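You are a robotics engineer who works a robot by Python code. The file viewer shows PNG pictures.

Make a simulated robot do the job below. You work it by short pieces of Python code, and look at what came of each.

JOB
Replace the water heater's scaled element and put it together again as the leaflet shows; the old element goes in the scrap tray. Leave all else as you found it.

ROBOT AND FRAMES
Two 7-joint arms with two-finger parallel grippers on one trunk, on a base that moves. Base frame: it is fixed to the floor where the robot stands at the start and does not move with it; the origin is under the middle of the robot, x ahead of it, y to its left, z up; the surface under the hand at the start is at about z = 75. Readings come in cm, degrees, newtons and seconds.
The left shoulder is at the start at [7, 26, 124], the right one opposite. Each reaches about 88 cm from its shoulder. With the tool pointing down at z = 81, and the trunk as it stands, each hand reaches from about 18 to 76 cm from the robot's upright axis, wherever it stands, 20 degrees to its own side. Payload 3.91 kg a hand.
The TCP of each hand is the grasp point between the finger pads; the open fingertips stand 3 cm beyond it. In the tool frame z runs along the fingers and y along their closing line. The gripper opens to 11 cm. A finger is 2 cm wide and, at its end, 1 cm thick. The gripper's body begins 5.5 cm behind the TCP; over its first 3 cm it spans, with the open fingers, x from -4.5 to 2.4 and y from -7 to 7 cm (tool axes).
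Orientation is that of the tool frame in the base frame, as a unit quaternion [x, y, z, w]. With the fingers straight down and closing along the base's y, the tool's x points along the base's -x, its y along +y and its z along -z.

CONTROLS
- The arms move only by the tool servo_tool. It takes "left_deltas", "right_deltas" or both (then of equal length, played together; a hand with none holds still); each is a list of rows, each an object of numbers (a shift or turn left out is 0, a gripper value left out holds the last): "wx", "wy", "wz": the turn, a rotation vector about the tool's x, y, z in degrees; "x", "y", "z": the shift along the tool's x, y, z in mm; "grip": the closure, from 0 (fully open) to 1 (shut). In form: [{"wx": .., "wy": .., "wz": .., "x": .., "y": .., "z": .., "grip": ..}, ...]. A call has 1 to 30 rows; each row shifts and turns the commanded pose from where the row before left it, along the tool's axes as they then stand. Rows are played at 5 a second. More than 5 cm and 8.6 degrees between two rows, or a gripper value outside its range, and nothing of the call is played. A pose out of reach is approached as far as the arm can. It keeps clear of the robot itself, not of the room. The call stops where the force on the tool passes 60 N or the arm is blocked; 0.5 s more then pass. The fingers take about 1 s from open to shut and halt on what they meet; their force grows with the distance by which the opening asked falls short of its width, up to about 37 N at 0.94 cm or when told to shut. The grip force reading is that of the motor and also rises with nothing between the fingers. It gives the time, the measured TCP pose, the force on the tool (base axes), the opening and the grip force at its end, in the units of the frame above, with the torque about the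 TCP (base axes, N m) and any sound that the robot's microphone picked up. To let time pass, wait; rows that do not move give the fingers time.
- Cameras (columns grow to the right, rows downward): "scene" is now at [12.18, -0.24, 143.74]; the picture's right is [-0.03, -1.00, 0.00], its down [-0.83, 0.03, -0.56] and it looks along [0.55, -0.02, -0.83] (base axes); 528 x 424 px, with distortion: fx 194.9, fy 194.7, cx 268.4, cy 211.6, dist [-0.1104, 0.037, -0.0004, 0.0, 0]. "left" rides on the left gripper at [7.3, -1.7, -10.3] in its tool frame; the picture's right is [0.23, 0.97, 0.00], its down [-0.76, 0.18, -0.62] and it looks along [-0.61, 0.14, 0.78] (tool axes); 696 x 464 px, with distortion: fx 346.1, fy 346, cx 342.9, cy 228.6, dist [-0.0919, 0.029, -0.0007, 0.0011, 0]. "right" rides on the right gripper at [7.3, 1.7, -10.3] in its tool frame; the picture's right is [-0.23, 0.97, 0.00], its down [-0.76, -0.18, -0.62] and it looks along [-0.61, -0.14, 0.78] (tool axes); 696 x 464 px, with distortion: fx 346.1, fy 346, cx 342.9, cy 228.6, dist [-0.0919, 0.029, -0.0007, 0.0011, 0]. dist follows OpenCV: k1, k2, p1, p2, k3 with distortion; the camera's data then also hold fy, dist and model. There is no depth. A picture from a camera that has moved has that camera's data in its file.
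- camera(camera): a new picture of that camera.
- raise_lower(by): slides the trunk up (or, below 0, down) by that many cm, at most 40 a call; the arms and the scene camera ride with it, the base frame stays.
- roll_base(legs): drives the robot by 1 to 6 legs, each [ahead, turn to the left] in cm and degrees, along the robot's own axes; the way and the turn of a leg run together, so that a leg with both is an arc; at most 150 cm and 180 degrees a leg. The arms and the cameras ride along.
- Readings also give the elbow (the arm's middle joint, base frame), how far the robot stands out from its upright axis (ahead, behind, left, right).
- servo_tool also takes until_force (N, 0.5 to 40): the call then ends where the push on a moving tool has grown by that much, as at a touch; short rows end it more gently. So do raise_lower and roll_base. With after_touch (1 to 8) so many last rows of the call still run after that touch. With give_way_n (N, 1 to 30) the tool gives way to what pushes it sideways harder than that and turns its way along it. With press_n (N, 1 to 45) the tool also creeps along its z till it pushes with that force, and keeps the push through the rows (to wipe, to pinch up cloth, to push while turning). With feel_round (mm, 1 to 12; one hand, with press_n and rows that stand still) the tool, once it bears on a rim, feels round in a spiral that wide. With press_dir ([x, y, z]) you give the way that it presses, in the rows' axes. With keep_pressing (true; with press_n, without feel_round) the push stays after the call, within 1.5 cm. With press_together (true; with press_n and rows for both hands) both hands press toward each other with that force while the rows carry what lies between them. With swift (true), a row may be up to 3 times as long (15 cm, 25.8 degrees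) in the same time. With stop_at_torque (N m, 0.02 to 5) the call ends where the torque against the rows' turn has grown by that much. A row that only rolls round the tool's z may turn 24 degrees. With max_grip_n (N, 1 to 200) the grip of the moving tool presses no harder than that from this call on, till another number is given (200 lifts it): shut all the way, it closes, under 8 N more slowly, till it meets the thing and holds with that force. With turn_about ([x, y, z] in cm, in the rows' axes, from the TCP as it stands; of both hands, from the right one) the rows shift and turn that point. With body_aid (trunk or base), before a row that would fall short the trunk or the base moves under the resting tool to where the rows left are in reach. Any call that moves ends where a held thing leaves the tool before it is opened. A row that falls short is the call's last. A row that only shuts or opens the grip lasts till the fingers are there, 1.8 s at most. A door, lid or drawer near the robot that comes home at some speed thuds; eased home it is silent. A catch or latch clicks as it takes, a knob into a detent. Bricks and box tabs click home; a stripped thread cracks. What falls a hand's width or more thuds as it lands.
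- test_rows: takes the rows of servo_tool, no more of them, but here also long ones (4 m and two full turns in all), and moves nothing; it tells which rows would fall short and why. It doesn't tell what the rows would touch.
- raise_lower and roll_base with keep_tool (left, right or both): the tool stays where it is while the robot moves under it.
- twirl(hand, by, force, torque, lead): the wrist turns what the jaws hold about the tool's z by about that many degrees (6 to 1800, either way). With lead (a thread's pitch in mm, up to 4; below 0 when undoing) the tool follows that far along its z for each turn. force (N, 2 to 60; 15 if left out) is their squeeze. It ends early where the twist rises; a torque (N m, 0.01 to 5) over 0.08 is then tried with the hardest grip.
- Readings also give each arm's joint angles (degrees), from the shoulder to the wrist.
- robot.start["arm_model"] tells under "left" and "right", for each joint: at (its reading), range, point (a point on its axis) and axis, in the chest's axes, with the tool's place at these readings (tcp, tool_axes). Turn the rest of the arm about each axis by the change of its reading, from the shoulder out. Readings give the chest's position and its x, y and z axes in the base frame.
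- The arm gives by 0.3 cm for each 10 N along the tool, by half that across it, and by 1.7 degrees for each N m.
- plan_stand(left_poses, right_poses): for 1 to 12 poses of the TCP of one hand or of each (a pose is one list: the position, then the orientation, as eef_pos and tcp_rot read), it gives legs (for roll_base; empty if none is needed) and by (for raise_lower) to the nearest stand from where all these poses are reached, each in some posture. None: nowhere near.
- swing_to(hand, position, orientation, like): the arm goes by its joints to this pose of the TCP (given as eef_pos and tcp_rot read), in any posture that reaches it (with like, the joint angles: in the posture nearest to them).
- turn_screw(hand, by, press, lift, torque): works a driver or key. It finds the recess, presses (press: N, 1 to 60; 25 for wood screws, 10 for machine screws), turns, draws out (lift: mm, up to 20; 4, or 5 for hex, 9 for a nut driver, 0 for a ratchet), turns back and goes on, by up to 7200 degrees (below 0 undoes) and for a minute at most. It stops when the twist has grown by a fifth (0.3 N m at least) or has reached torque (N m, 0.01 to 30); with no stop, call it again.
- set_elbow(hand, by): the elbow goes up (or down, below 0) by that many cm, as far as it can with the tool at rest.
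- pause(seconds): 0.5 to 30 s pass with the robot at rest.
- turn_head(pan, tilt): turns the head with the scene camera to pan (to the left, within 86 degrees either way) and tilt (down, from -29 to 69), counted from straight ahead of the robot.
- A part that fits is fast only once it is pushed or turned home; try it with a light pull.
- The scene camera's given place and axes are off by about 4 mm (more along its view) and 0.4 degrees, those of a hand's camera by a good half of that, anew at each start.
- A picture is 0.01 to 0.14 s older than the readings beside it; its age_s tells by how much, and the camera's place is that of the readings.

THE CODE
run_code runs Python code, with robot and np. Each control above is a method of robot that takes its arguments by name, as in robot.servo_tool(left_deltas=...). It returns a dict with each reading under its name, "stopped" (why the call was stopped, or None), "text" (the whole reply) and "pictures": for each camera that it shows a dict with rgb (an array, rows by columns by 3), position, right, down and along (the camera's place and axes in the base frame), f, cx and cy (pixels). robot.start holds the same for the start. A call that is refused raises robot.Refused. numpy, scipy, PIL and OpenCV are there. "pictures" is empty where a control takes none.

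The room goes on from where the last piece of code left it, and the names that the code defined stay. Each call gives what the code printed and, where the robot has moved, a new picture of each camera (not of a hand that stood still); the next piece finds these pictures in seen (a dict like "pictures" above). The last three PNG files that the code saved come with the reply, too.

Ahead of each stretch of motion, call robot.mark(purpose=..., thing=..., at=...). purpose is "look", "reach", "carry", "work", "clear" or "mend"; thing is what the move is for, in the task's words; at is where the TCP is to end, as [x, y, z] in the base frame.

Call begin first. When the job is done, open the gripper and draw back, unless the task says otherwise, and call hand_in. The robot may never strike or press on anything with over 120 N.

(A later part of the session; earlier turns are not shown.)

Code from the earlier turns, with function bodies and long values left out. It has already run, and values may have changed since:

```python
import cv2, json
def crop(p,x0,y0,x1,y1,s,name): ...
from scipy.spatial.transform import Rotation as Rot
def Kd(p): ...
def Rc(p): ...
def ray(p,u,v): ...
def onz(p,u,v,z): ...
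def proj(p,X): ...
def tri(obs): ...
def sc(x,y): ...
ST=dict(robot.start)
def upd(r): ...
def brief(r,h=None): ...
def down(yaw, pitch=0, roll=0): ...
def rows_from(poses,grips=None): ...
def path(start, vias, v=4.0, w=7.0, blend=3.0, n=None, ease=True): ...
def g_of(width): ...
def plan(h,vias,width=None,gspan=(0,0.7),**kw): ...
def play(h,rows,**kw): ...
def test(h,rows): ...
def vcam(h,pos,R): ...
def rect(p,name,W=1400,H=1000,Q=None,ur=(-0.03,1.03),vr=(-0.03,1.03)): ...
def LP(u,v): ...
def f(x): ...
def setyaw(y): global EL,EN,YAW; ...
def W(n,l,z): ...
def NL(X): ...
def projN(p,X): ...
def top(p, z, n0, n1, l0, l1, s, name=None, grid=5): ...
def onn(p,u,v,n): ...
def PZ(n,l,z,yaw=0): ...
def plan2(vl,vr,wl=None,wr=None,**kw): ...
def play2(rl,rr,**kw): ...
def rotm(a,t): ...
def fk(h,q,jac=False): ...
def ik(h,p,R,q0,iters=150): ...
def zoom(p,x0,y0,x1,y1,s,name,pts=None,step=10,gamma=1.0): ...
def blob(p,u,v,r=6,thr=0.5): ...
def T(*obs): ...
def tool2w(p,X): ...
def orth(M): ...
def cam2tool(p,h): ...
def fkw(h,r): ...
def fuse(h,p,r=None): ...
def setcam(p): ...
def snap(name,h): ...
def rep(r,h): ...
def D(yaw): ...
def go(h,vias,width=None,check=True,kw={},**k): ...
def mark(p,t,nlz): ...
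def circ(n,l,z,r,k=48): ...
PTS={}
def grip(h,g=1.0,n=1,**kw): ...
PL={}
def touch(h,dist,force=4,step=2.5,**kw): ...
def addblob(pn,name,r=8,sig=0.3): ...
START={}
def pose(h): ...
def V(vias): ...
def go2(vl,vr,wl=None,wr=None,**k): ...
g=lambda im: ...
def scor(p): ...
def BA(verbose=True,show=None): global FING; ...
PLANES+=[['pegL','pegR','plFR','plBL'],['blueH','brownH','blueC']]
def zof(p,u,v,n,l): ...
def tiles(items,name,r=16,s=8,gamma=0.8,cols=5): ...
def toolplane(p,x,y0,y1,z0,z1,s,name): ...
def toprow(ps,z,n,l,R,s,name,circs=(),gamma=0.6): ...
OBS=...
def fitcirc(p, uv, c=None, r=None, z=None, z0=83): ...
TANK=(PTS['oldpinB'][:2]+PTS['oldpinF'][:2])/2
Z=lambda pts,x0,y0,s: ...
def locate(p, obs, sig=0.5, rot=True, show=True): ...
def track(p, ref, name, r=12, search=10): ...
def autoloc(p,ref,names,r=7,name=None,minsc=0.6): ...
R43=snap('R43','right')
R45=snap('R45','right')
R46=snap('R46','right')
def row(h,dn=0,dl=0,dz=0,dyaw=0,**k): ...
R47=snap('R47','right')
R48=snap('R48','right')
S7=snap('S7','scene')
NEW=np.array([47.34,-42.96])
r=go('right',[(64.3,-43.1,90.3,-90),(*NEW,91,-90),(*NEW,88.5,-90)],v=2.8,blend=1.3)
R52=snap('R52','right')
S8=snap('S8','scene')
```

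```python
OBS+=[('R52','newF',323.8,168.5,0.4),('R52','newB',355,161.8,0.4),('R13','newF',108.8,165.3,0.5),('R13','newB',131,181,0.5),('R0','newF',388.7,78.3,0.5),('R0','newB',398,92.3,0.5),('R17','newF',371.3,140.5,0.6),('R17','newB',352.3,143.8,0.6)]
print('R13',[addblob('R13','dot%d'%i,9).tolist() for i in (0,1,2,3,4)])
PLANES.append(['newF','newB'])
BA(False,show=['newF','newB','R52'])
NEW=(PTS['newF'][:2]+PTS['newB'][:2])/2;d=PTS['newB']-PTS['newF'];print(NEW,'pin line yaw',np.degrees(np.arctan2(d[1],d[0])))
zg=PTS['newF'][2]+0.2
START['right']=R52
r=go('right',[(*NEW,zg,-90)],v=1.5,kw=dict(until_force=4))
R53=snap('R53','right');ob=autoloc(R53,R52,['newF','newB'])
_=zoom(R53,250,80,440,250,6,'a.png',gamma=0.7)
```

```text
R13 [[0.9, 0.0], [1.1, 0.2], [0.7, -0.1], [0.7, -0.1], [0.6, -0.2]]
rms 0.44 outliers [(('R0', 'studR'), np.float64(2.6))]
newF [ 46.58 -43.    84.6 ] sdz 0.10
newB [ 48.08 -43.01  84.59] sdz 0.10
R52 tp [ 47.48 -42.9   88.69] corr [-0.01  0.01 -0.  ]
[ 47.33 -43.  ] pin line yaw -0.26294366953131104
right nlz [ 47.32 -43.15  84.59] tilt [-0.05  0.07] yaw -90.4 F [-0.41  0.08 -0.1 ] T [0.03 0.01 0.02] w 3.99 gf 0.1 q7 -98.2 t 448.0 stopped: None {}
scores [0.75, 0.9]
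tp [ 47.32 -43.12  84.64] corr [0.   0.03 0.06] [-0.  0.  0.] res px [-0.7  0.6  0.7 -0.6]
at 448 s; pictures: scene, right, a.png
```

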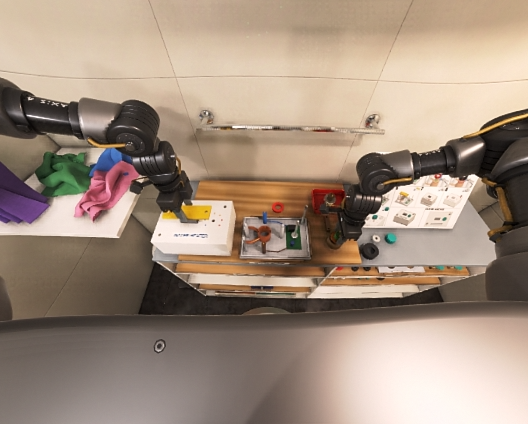

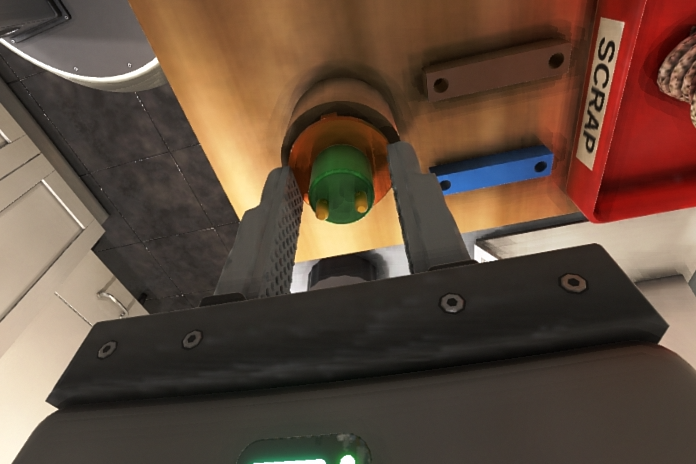

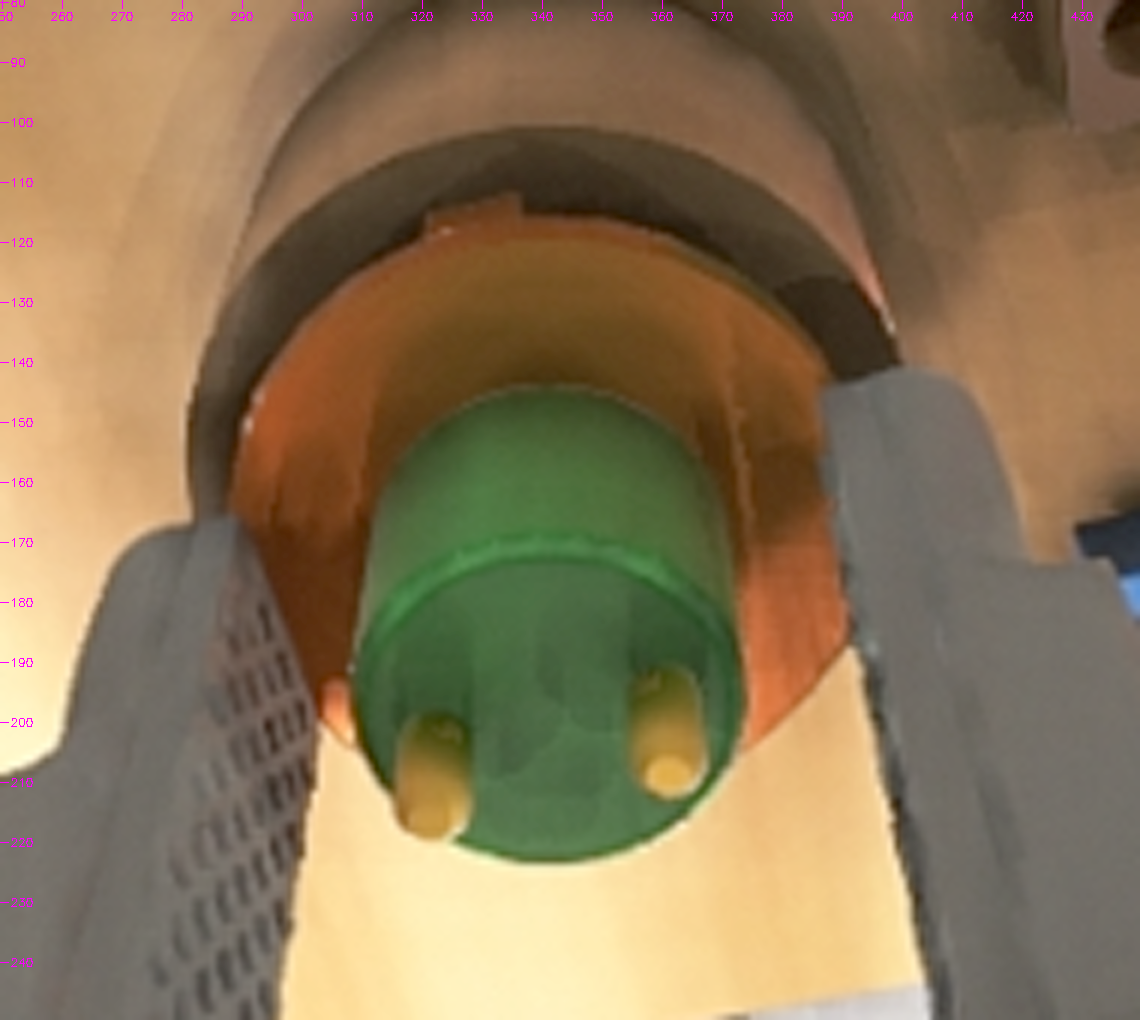

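```python
r=play('right',[row('right',0,0.08,0.05,grip=g_of(3.4)),{'grip':1.0},{},{}],max_grip_n=30);rep(r,'right')
R54=snap('R54','right')
mark('carry','new element',(*TANK,85.5))
r=play('right',[{'z':-3},{'z':-6},{'z':-8},{'z':-9},{'z':-9},{'z':-9}],until_force=12);rep(r,'right')
R55=snap('R55','right');_=zoom(R55,250,80,440,250,6,'a.png',gamma=0.7)
```

```text
right nlz [ 47.45 -42.93  84.69] tilt [-0.14 -0.02] yaw -90.4 F [-0.16  0.62  0.7 ] T [0.03 0.01 0.  ] w 2.49 gf 28.8 q7 -98.0 t 449.6 stopped: None {'left_mean force': [0.17, 0.06, -0.33], 'right_mean force': [-0.31, -0.14, 0.77]}
right nlz [ 47.33 -43.06  89.15] tilt [-0.15 -0.03] yaw -90.4 F [-0.14  1.38 -1.3 ] T [-0.01 -0.    0.01] w 2.49 gf 29.1 q7 -94.5 t 451.9 stopped: None {}
at 452 s; pictures: scene, right, a.png
```

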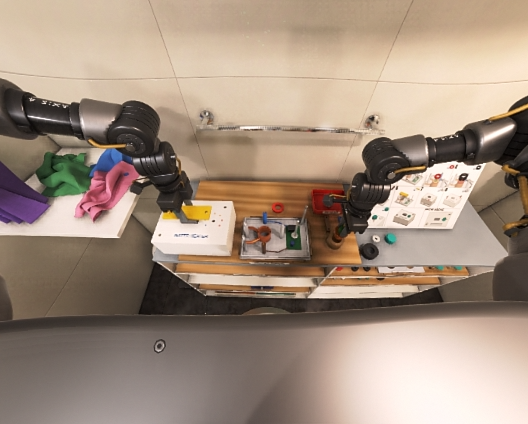

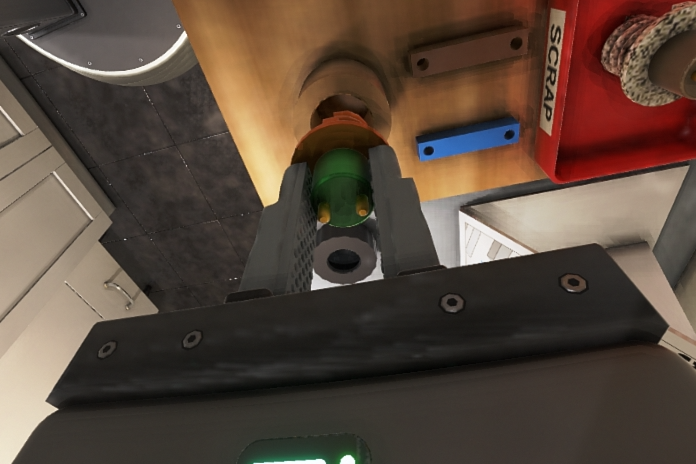

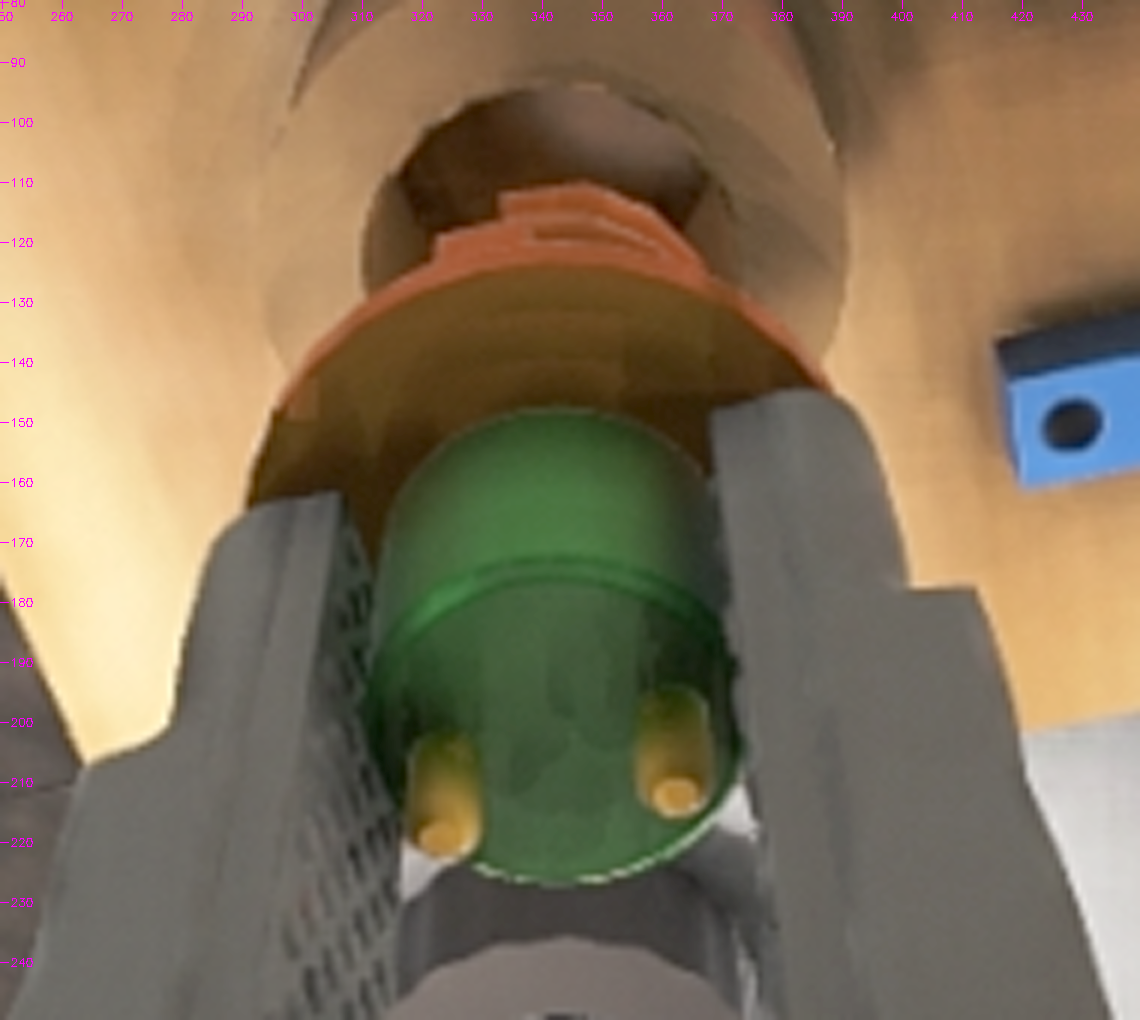

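```python
def inhand(p,u,v,zt):
    o,r_=ray(p,u,v);o=p['tR'].inv().apply(o-p['tp']);r_=p['tR'].inv().apply(r_);return o+r_*(zt-o[2])/r_[2]
pF=inhand(R55,322.5,219,0.1);pB=inhand(R55,362.3,212,0.1);print(pF,pB,(pF+pB)/2,np.degrees(np.arctan2(-(pB-pF)[0],(pB-pF)[1])))
print('old in hand',inhand(R48,321.5,212,0.27),inhand(R48,360.3,204.3,0.27))
EL_T=(pF+pB)/2
def tcp_for(off,yaw,nl):
    return np.array(nl)-NL(D(yaw).apply([off[0],off[1],0]))[:2]
tg=tcp_for(EL_T,-90,TANK);print(tg)
r=go('right',[(47.35,-43,98.5,-90),(*tg,98.5,-90),(*tg,90.5,-90)],v=3.4,blend=1.6)
R56=snap('R56','right');ob=autoloc(R56,R45,['bluepin','brownpin','cap','pegLt','studL'],name='b.png')
_=zoom(R56,230,30,450,250,5,'a.png',gamma=0.7,pts=proj(R56,circ(*TANK,82.0,2.3)))
```

```text
[-0.1  -0.76  0.1 ] [-0.12  0.76  0.1 ] [-0.11 -0.    0.1 ] 0.8887518632752313
old in hand [ 0.11 -0.75  0.27] [0.12 0.74 0.27]
[ 48.93 -16.88]
right nlz [ 48.9  -16.74  90.2 ] tilt [0.01 0.05] yaw -90.0 F [-0.73 -0.88 -1.2 ] T [ 0.    0.01 -0.01] w 2.49 gf 28.9 q7 -76.8 t 455.4 stopped: None {}
scores [0.96, 0.98, 0.97, 0.77, 0.99]
tp [ 48.84 -16.75  90.14] corr [-0.06 -0.01 -0.06] [0.02 0.01 0.07] res px [-0.1 -0.7  0.3 -0.   0.3 -0.2 -0.2  0.2 -0.1  0.4]
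at 455 s; pictures: scene, right, b.png, a.png
```

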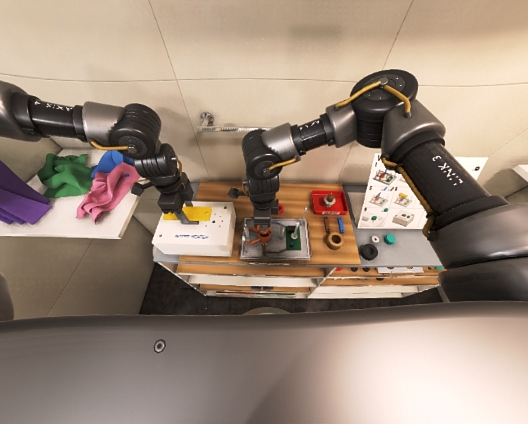

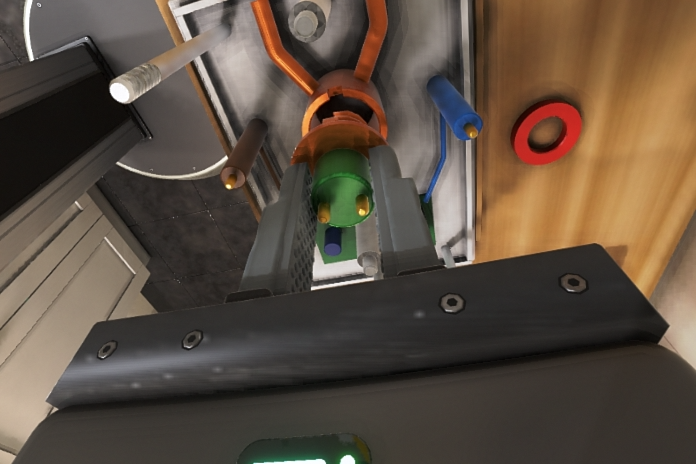

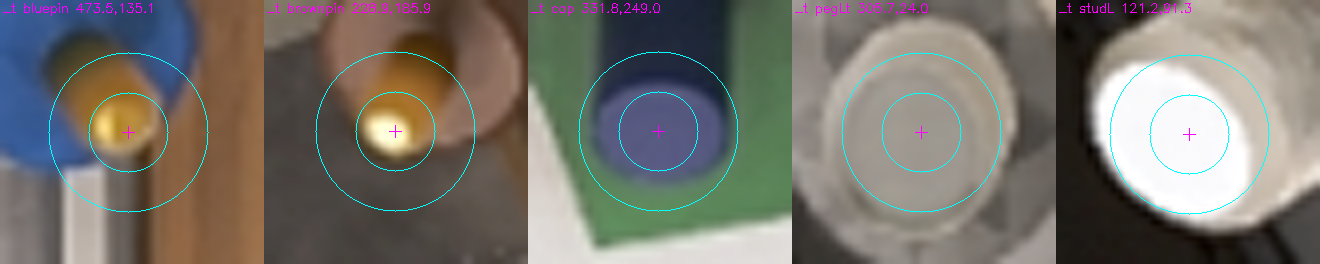

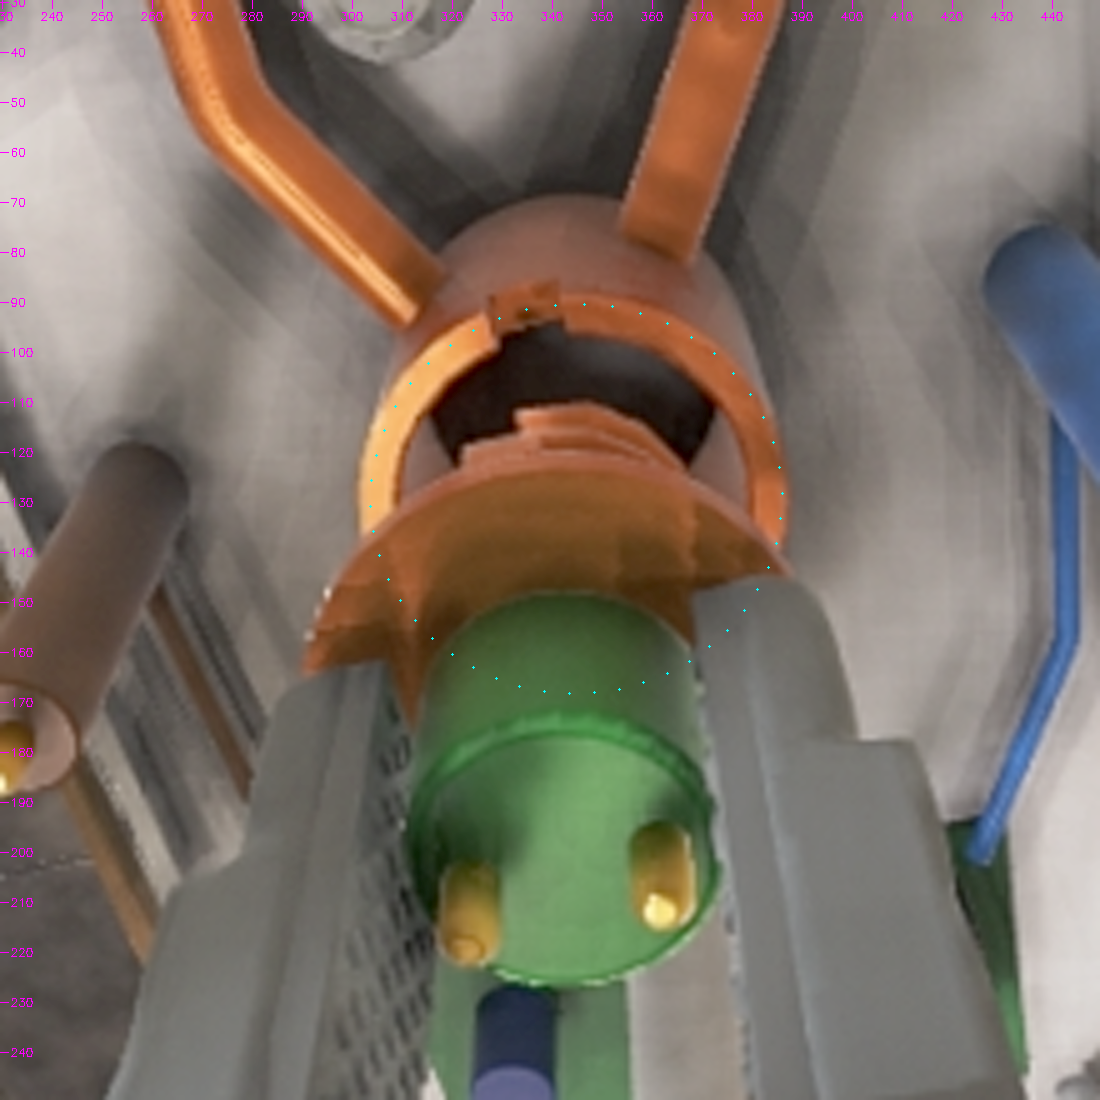

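```python
mark('work','new element',(*TANK,85.5))
START['right']=R56
r=go('right',[(tg[0],tg[1]-0.02,86.6,-89.1)],v=1.0,kw=dict(until_force=3))
R57=snap('R57','right');ob=autoloc(R57,R46,['bluepin','brownpin','pegLt'])
_=zoom(R57,250,80,440,250,6,'a.png',gamma=0.7,pts=proj(R57,circ(*TANK,82.0,2.36)))
print('element axis at',NL(tool2w(R57,EL_T)),'tank',TANK)
```

```text
right nlz [ 49.1  -16.89  86.75] tilt [-0.02 -0.06] yaw -88.9 F [ 0.96 -0.55 -1.3 ] T [ 0.03 -0.01  0.  ] w 2.49 gf 29.3 q7 -80.2 t 457.4 stopped: None {}
scores [0.92, 0.98, 0.54]
tp [ 49.05 -16.82  86.81] corr [-0.04  0.07  0.06] [-0.    0.01  0.01] res px [ 0.1 -0.3 -0.2  0.3]
element axis at [ 49.05 -16.93  86.71] tank [ 48.92 -16.98]
at 457 s; pictures: scene, right, a.png
```

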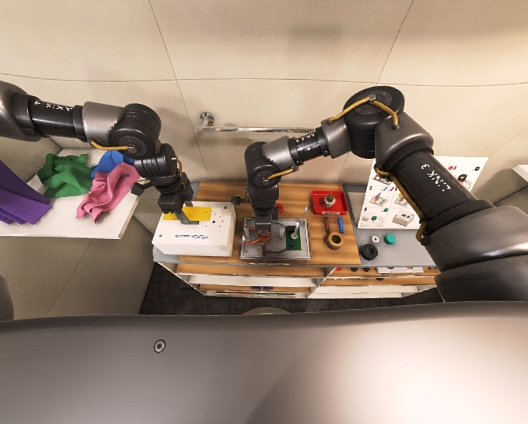

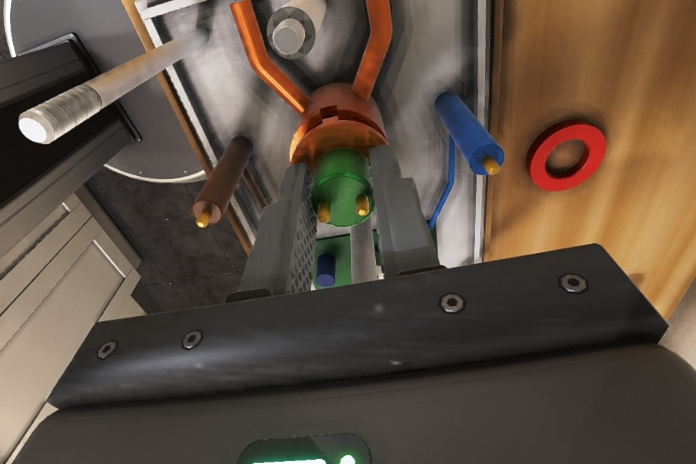

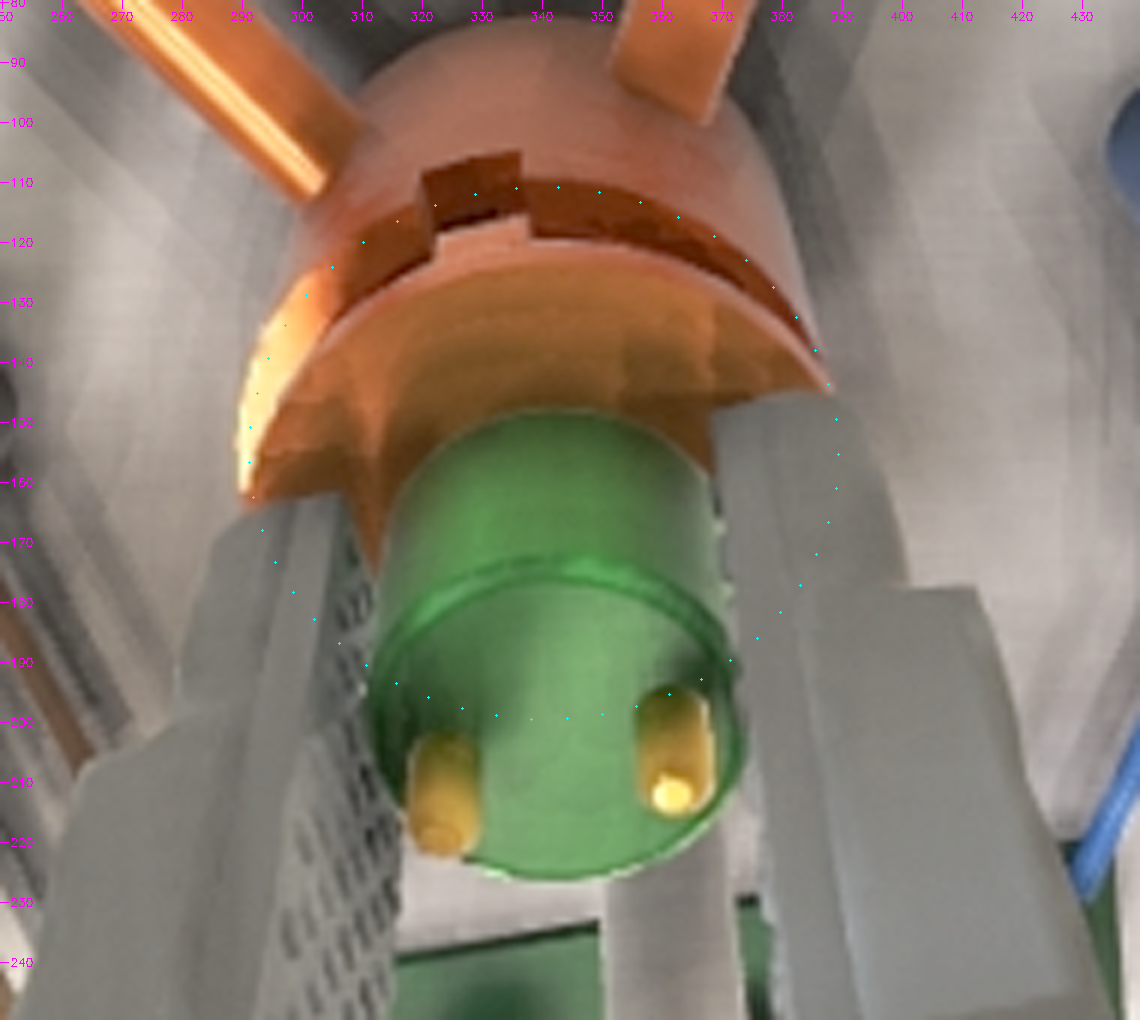

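```python
rows=[row('right',-0.08,-0.04,-0.15)]+[row('right',0,0,-0.16) for _ in range(11)]
r=play('right',rows,until_force=6);rep(r,'right')
R58=snap('R58','right');ob=autoloc(R58,R46,['bluepin','brownpin'])
_=zoom(R58,250,80,440,250,6,'a.png',gamma=0.7,pts=proj(R58,[W(*PTS[k]) for k in('oldpinB','oldpinF')]))
print('element pin level at',NL(tool2w(R58,EL_T)),'tank',TANK)
```

```text
right nlz [ 48.97 -16.92  85.66] tilt [-0.09 -0.03] yaw -88.9 F [-0.11  0.71  0.5 ] T [-0.01  0.04 -0.04] w 2.49 gf 29.2 q7 -80.8 t 460.1 stopped: stopped in row 11 (right hand): the force on the tool changed by as much as was asked; the commanded pose now lies on the row's line, as far along as the tool got {'stopped in row 11 (right hand)': "the force on the tool changed by as much as was asked; the commanded pose now lies on the row's line, as far along as the tool got"}
scores [0.91, 0.98]
tp [ 48.9  -16.82  85.6 ] corr [-0.07  0.09 -0.06] [-0.01  0.01  0.01] res px [-0.1 -0.3 -0.   0.2]
element pin level at [ 48.9  -16.93  85.5 ] tank [ 48.92 -16.98]
at 460 s; pictures: scene, right, a.png
```

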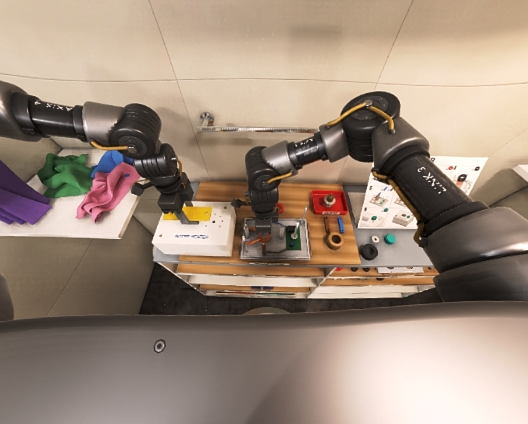

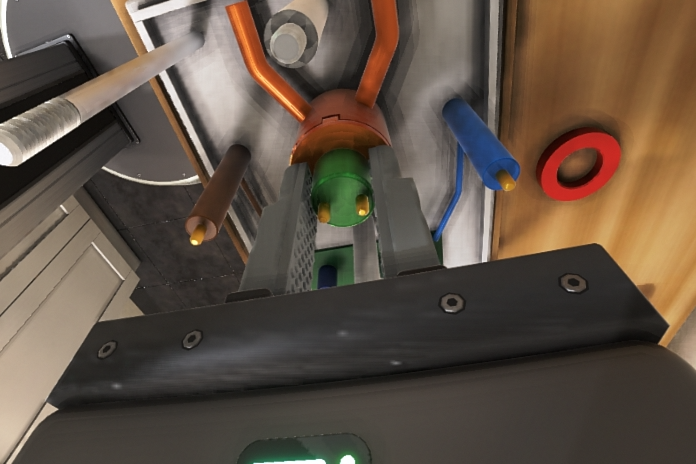

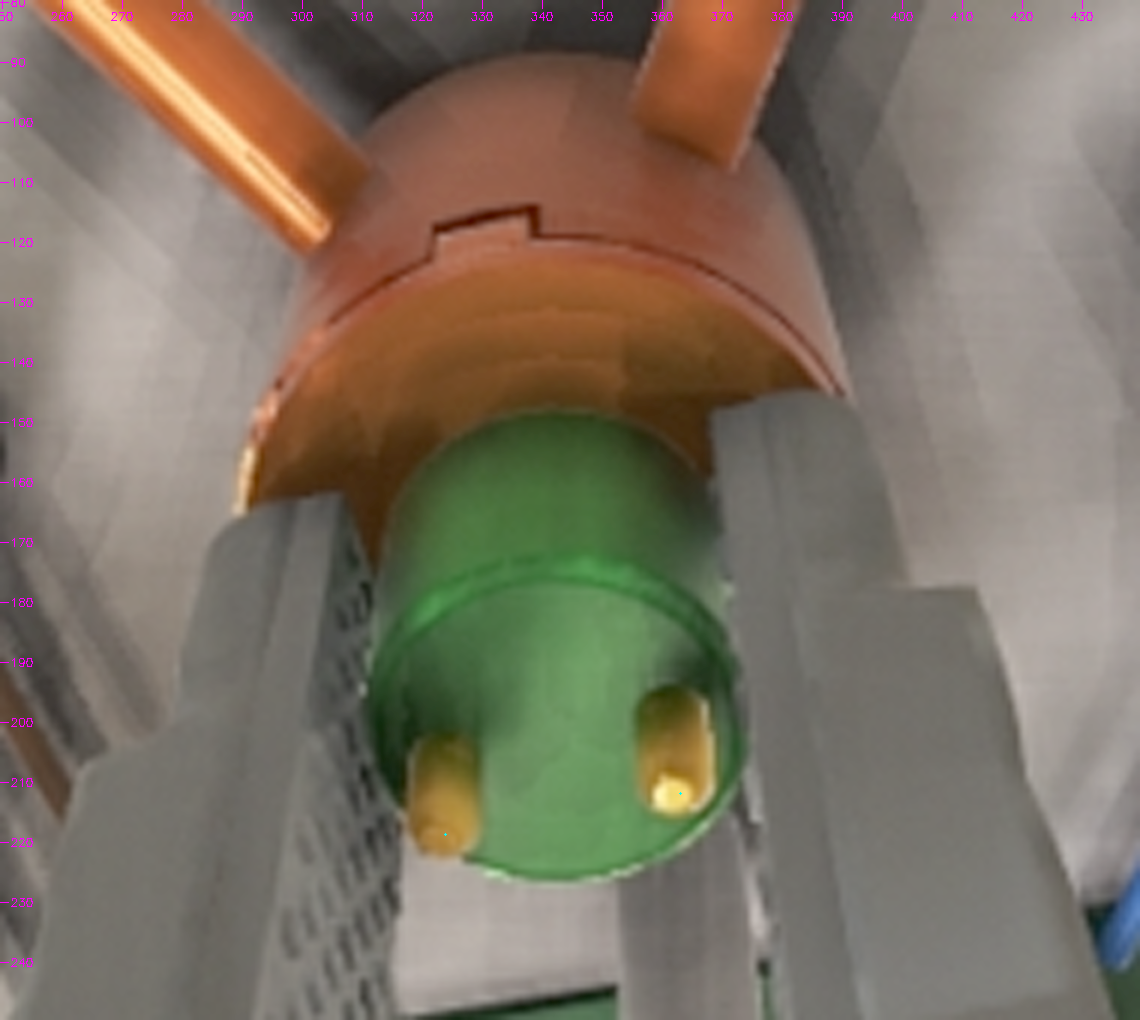

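```python
mark('clear','new element',(*TANK,91))
r=play('right',[{'grip':g_of(3.2)},{'grip':g_of(4.0)}]);R59=snap('R59','right')
_=zoom(R59,250,80,440,250,6,'a.png',gamma=0.7)
def edgecirc(p,n,l,z,rad,inside,angs=None,span=0.35):
    # edge points of a level circle: strongest colour step along each radius
    out=[]
    for a in (np.arange(0,360,10) if angs is None else angs):
        rr=np.linspace(rad-span,rad+span,57);t=np.radians(a)
        X=np.array([W(n+q*np.cos(t),l+q*np.sin(t),z) for q in rr]);mx,my=projN(p,X)
        c=cv2.remap(p['rgb'].astype(np.float32),mx[None].astype(np.float32),my[None].astype(np.float32),cv2.INTER_LINEAR)[0]
        f=inside(c);g=-np.gradient(cv2.GaussianBlur(f[None].astype(np.float32),(0,0),1.5)[0]);i=g.argmax();out.append((mx[i],my[i]))
    return out
red=lambda c:(c[:,0]-c[:,1]*1.4)/(c.sum(1)+30)
print(NL(tool2w(R43,[0,0,0])))
SEAL=PL['seal'][:2]
mark('reach','red seal',(*SEAL,80.15))
r=go('right',[(*TANK,91.6,-89.5),(59,-21.5,91.6,-90),(*SEAL,86.5,-90),(*SEAL,83,-90)],width=5.9,gspan=(0.3,0.8),v=3.0,blend=1.5)
R60=snap('R60','right')
_=zoom(R60,250,80,440,250,6,'b.png',gamma=0.7,pts=np.r_[proj(R60,circ(*SEAL,77.7,2.33)),proj(R60,circ(*SEAL,77.7,1.43))])
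```

```text
[ 62.51 -22.02  80.11]
right nlz [ 62.35 -21.93  83.3 ] tilt [-0.01 -0.45] yaw -90.0 F [ 0.56 -0.7  -0.1 ] T [-0.02  0.01  0.03] w 5.94 gf 0.2 q7 -105.8 t 464.4 stopped: None {}
at 464 s; pictures: scene, right, a.png, b.png
```

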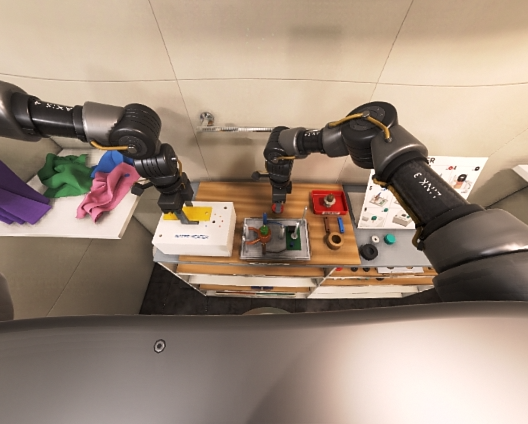

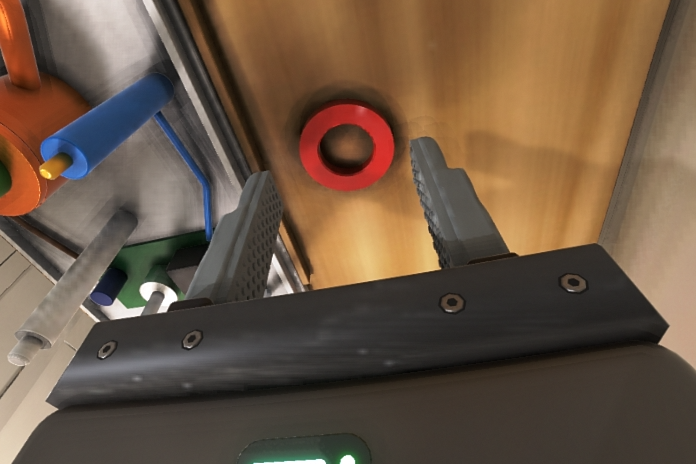

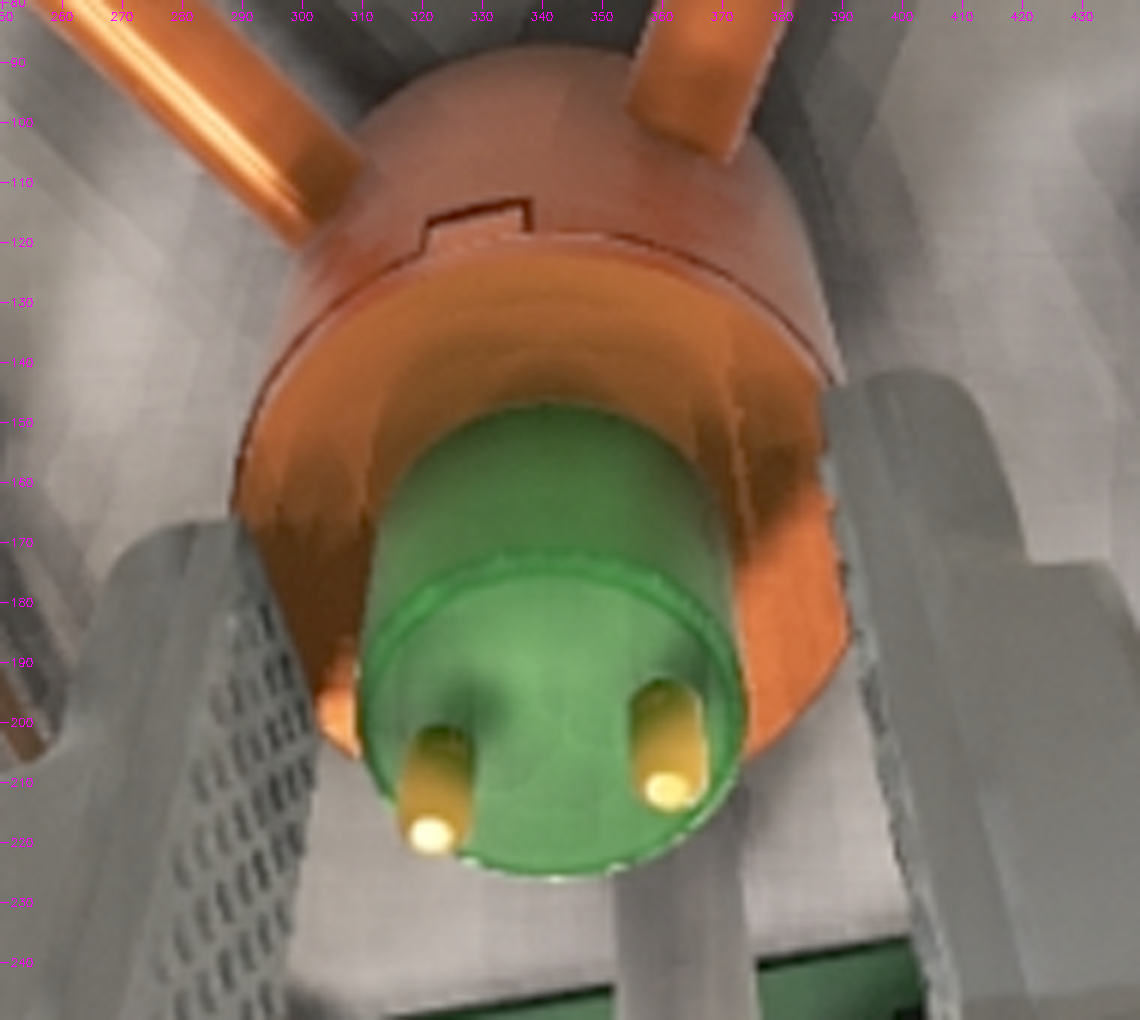

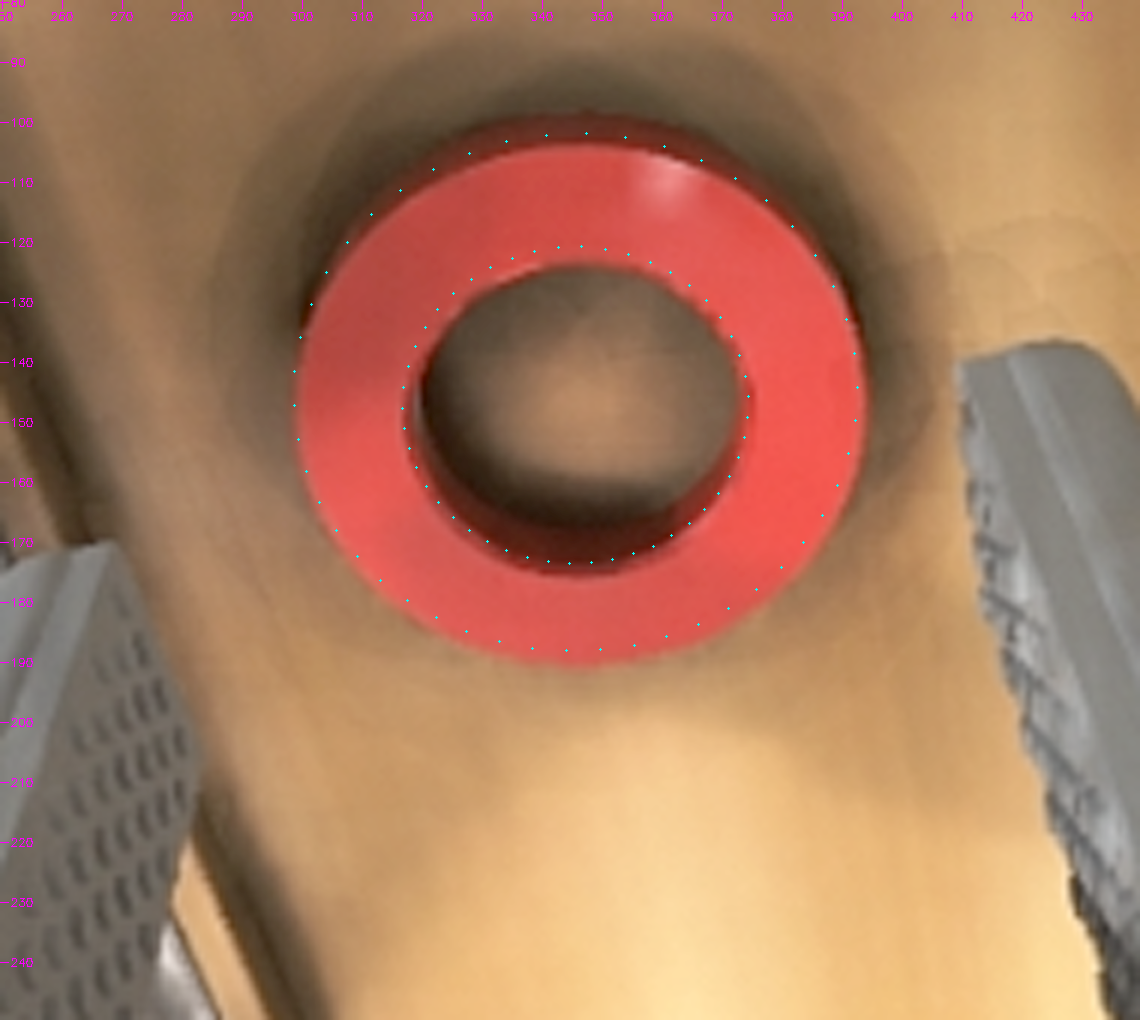

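```python
c,rr,zz=fitcirc(R60,Z([(297,400),(868,400),(577,143),(577,666),(380,600),(778,590),(365,232),(790,218)],250,80,6),r=2.33,z0=77.8)
START['right']=R60
r=go('right',[(c[0]-0.03,c[1],zz+2.35,-90)],v=1.4,kw=dict(until_force=3))
R61=snap('R61','right');_=zoom(R61,250,80,440,250,6,'a.png',gamma=0.7)
```

```text
c [ 62.56 -21.96] r 2.33 z 78.07 res 0.046
right nlz [ 62.72 -22.13  80.33] tilt [0.35 0.08] yaw -90.0 F [ 0.02 -0.45  0.2 ] T [0.01 0.   0.  ] w 5.94 gf 0.1 q7 -107.8 t 465.9 stopped: None {}
at 466 s; pictures: scene, right, a.png
```

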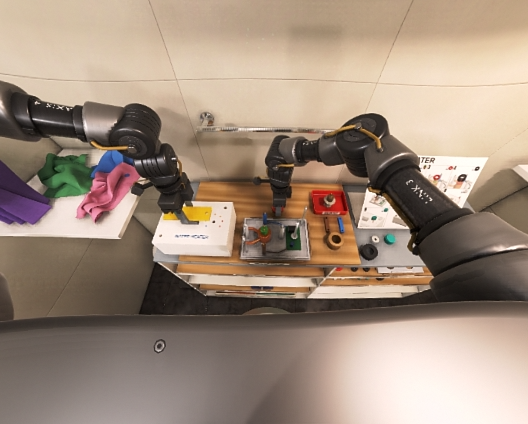

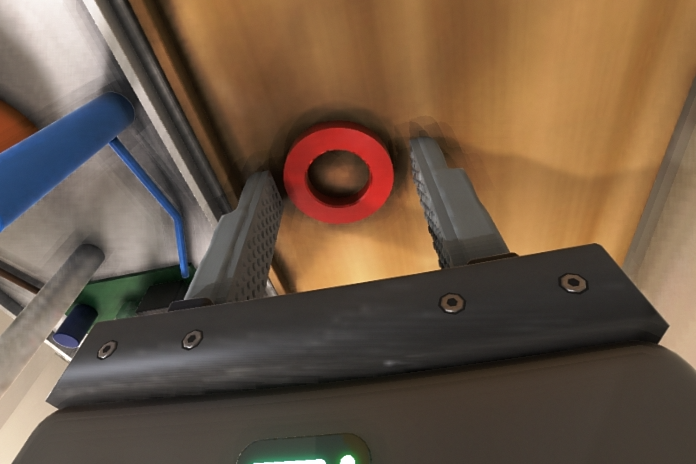

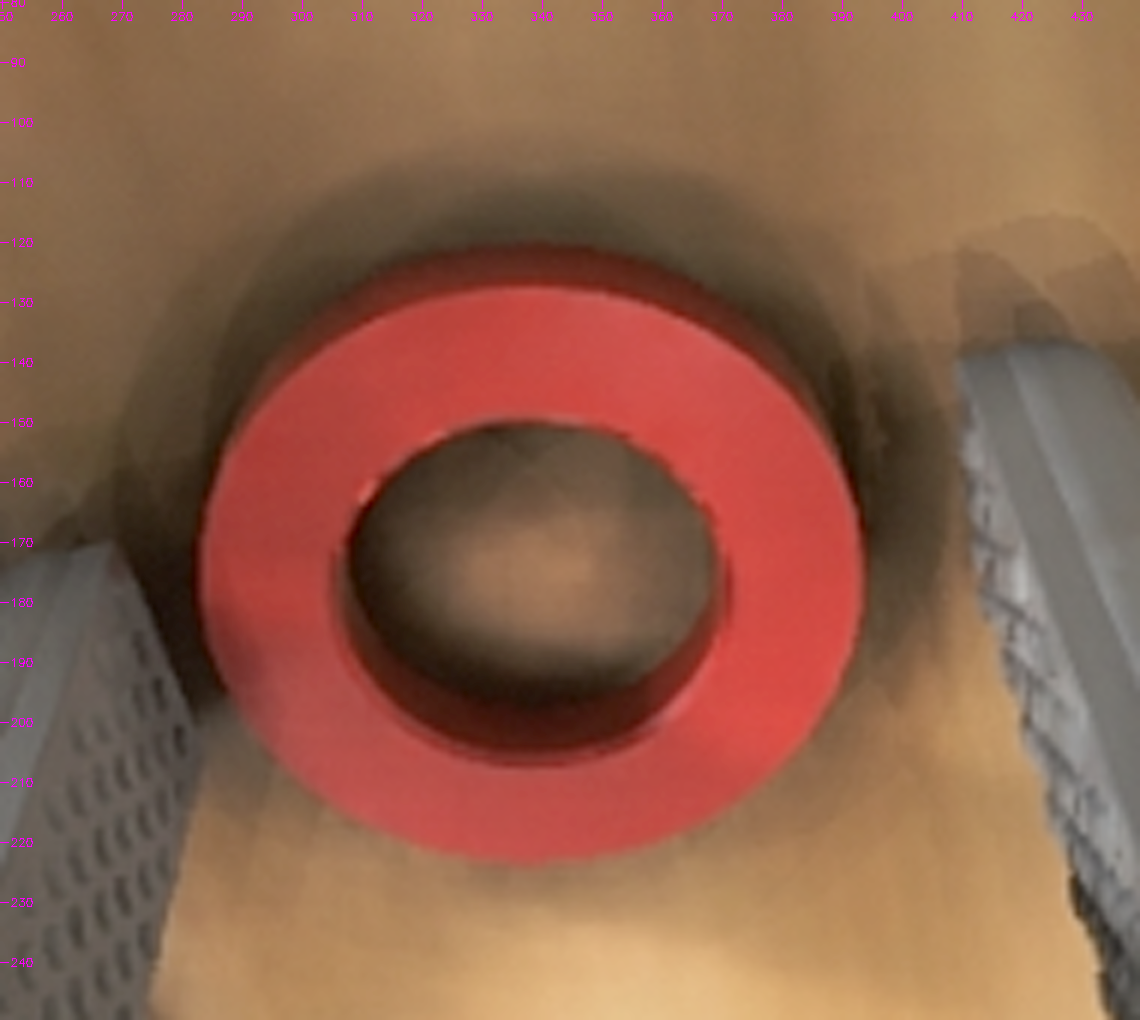

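```python
r=play('right',[row('right',-0.1,0,-0.1,grip=g_of(5.4)),{'grip':1.0},{},{}],max_grip_n=15);rep(r,'right')
R62=snap('R62','right')
if 4.4<r['right_gripper_width']<4.8:
    mark('carry','red seal',(*TANK,85.6))
    r=go('right',[(62.6,-22.1,86,-90),(59,-21.5,92,-90),(*TANK,92,-90),(*TANK,89.4,-90)],v=3.0,blend=1.5)
    R63=snap('R63','right');ob=autoloc(R63,R45,['bluepin','brownpin','cap','pegLt','studL'])
    _=zoom(R63,250,80,440,250,6,'a.png',gamma=0.7)
```

```text
right nlz [ 62.66 -22.1   80.22] tilt [0.42 0.04] yaw -90.0 F [-0.36 -0.06  0.7 ] T [ 0.02 -0.03  0.02] w 4.61 gf 12.3 q7 -107.7 t 467.4 stopped: None {'left_mean force': [0.08, -0.39, -0.16], 'right_mean force': [-0.16, 0.2, 0.02]}
right nlz [ 48.84 -16.88  89.5 ] tilt [-0.11  0.03] yaw -90.0 F [-0.95  0.33  0.7 ] T [-0.01 -0.02  0.02] w 4.61 gf 11.9 q7 -77.5 t 469.9 stopped: None {}
scores [0.95, 0.95, 0.96, 0.57, 0.97]
tp [ 48.9  -16.9   89.42] corr [ 0.06 -0.02 -0.08] [0.02 0.01 0.05] res px [-0.1 -0.5  0.3  0.   0.1 -0.3 -0.1  0.4]
at 470 s; pictures: scene, right, a.png
```

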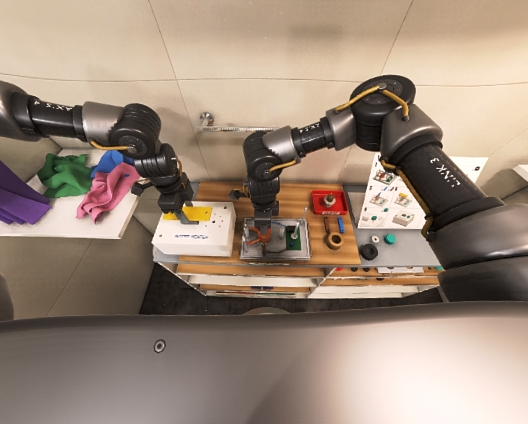

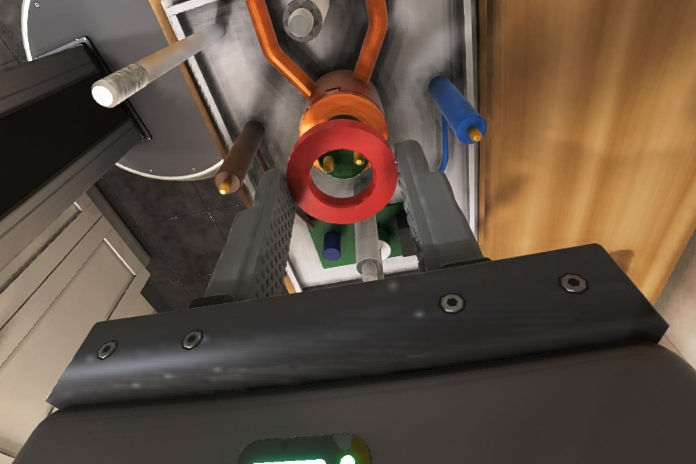

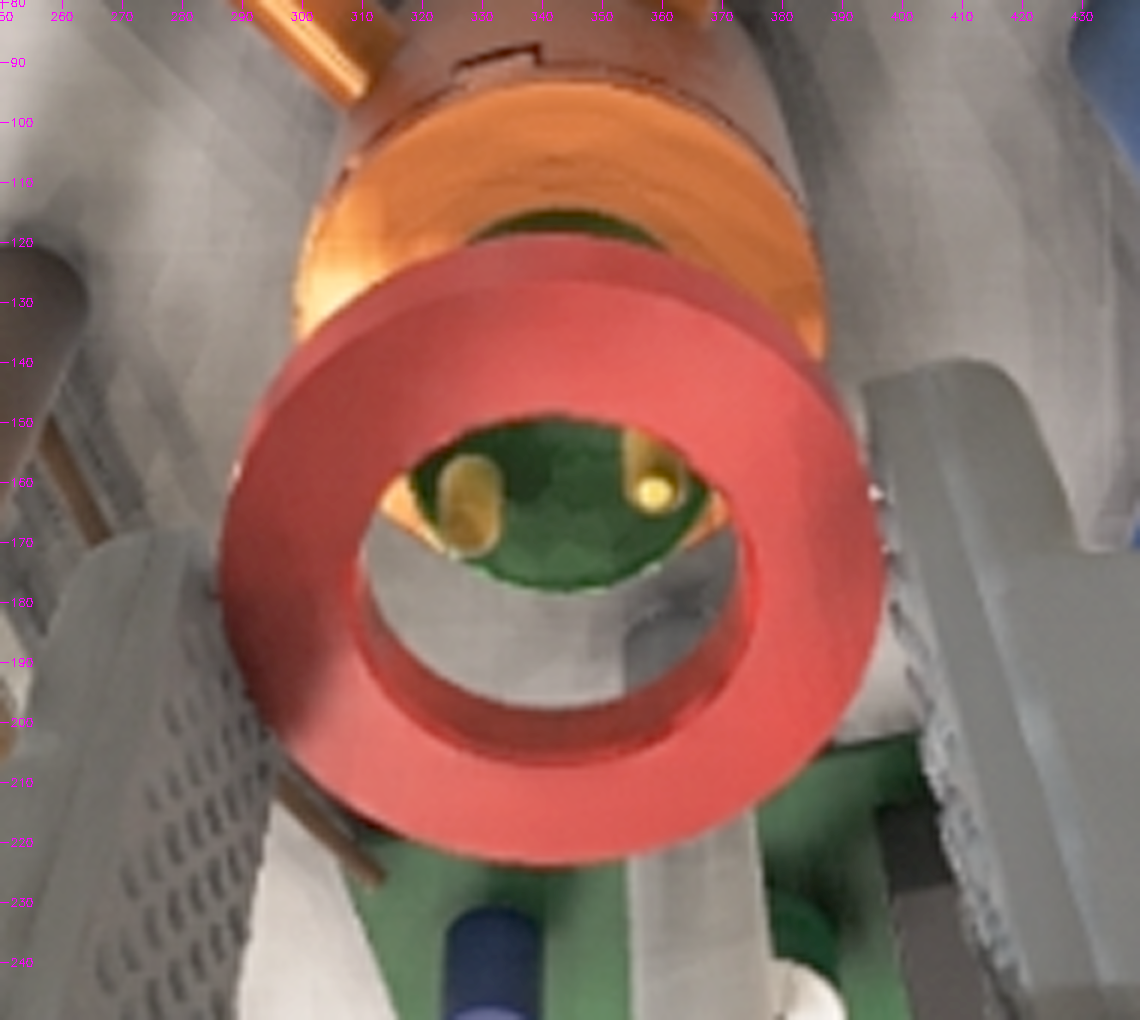

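```python
c,rr,zz=fitcirc(R63,Z([(219,570),(886,565),(553,280),(553,866),(330,785),(782,780),(335,350),(775,352)],250,80,6),r=2.33,z0=87)
c2,_,_=fitcirc(R63,Z([(219,570),(886,565),(553,280),(553,866),(330,785),(782,780),(335,350),(775,352)],250,80,6),z=NL(R63['tp'])[2]-2.5)
print('pins',NL(onz(R63,358.6,161.5,85.41)),NL(onz(R63,327.6,168.5,85.41)))
dn,dl=np.clip((TANK-(c+c2)/2)*0.8,-0.2,0.2);print(dn,dl)
mark('work','red seal',(*TANK,85.6))
rows=[row('right',dn/2,dl/2,-0.4),row('right',dn/2,dl/2,-0.45)]+[row('right',0,0,-0.3) for _ in range(12)]
r=play('right',rows,until_force=3.5);rep(r,'right')
R64=snap('R64','right');ob=autoloc(R64,R46,['bluepin','brownpin'])
_=zoom(R64,250,80,440,250,6,'a.png',gamma=0.7)
```

```text
c [ 48.91 -16.77] r 2.33 z 87.08 res 0.036
c [ 48.89 -16.86] r 2.36 z 86.92 res 0.037
pins [ 49.65 -16.98  85.41] [ 48.17 -17.01  85.41]
0.015631729407249394 -0.13391421062041786
right nlz [ 48.83 -17.26  85.58] tilt [-0.06  0.03] yaw -90.0 F [ 0.69 -0.65  1.3 ] T [ 0.01 -0.    0.03] w 4.61 gf 12.0 q7 -79.9 t 473.1 stopped: stopped in row 14 (right hand): the force on the tool changed by as much as was asked; the commanded pose now lies on the row's line, as far along as the tool got {'stopped in row 14 (right hand)': "the force on the tool changed by as much as was asked; the commanded pose now lies on the row's line, as far along as the tool got"}
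scores [0.96, 0.99]
tp [ 48.86 -17.12  85.63] corr [0.03 0.13 0.05] [-0.    0.01  0.02] res px [ 0.1 -0.3 -0.2  0.2]
at 473 s; pictures: scene, right, a.png
```

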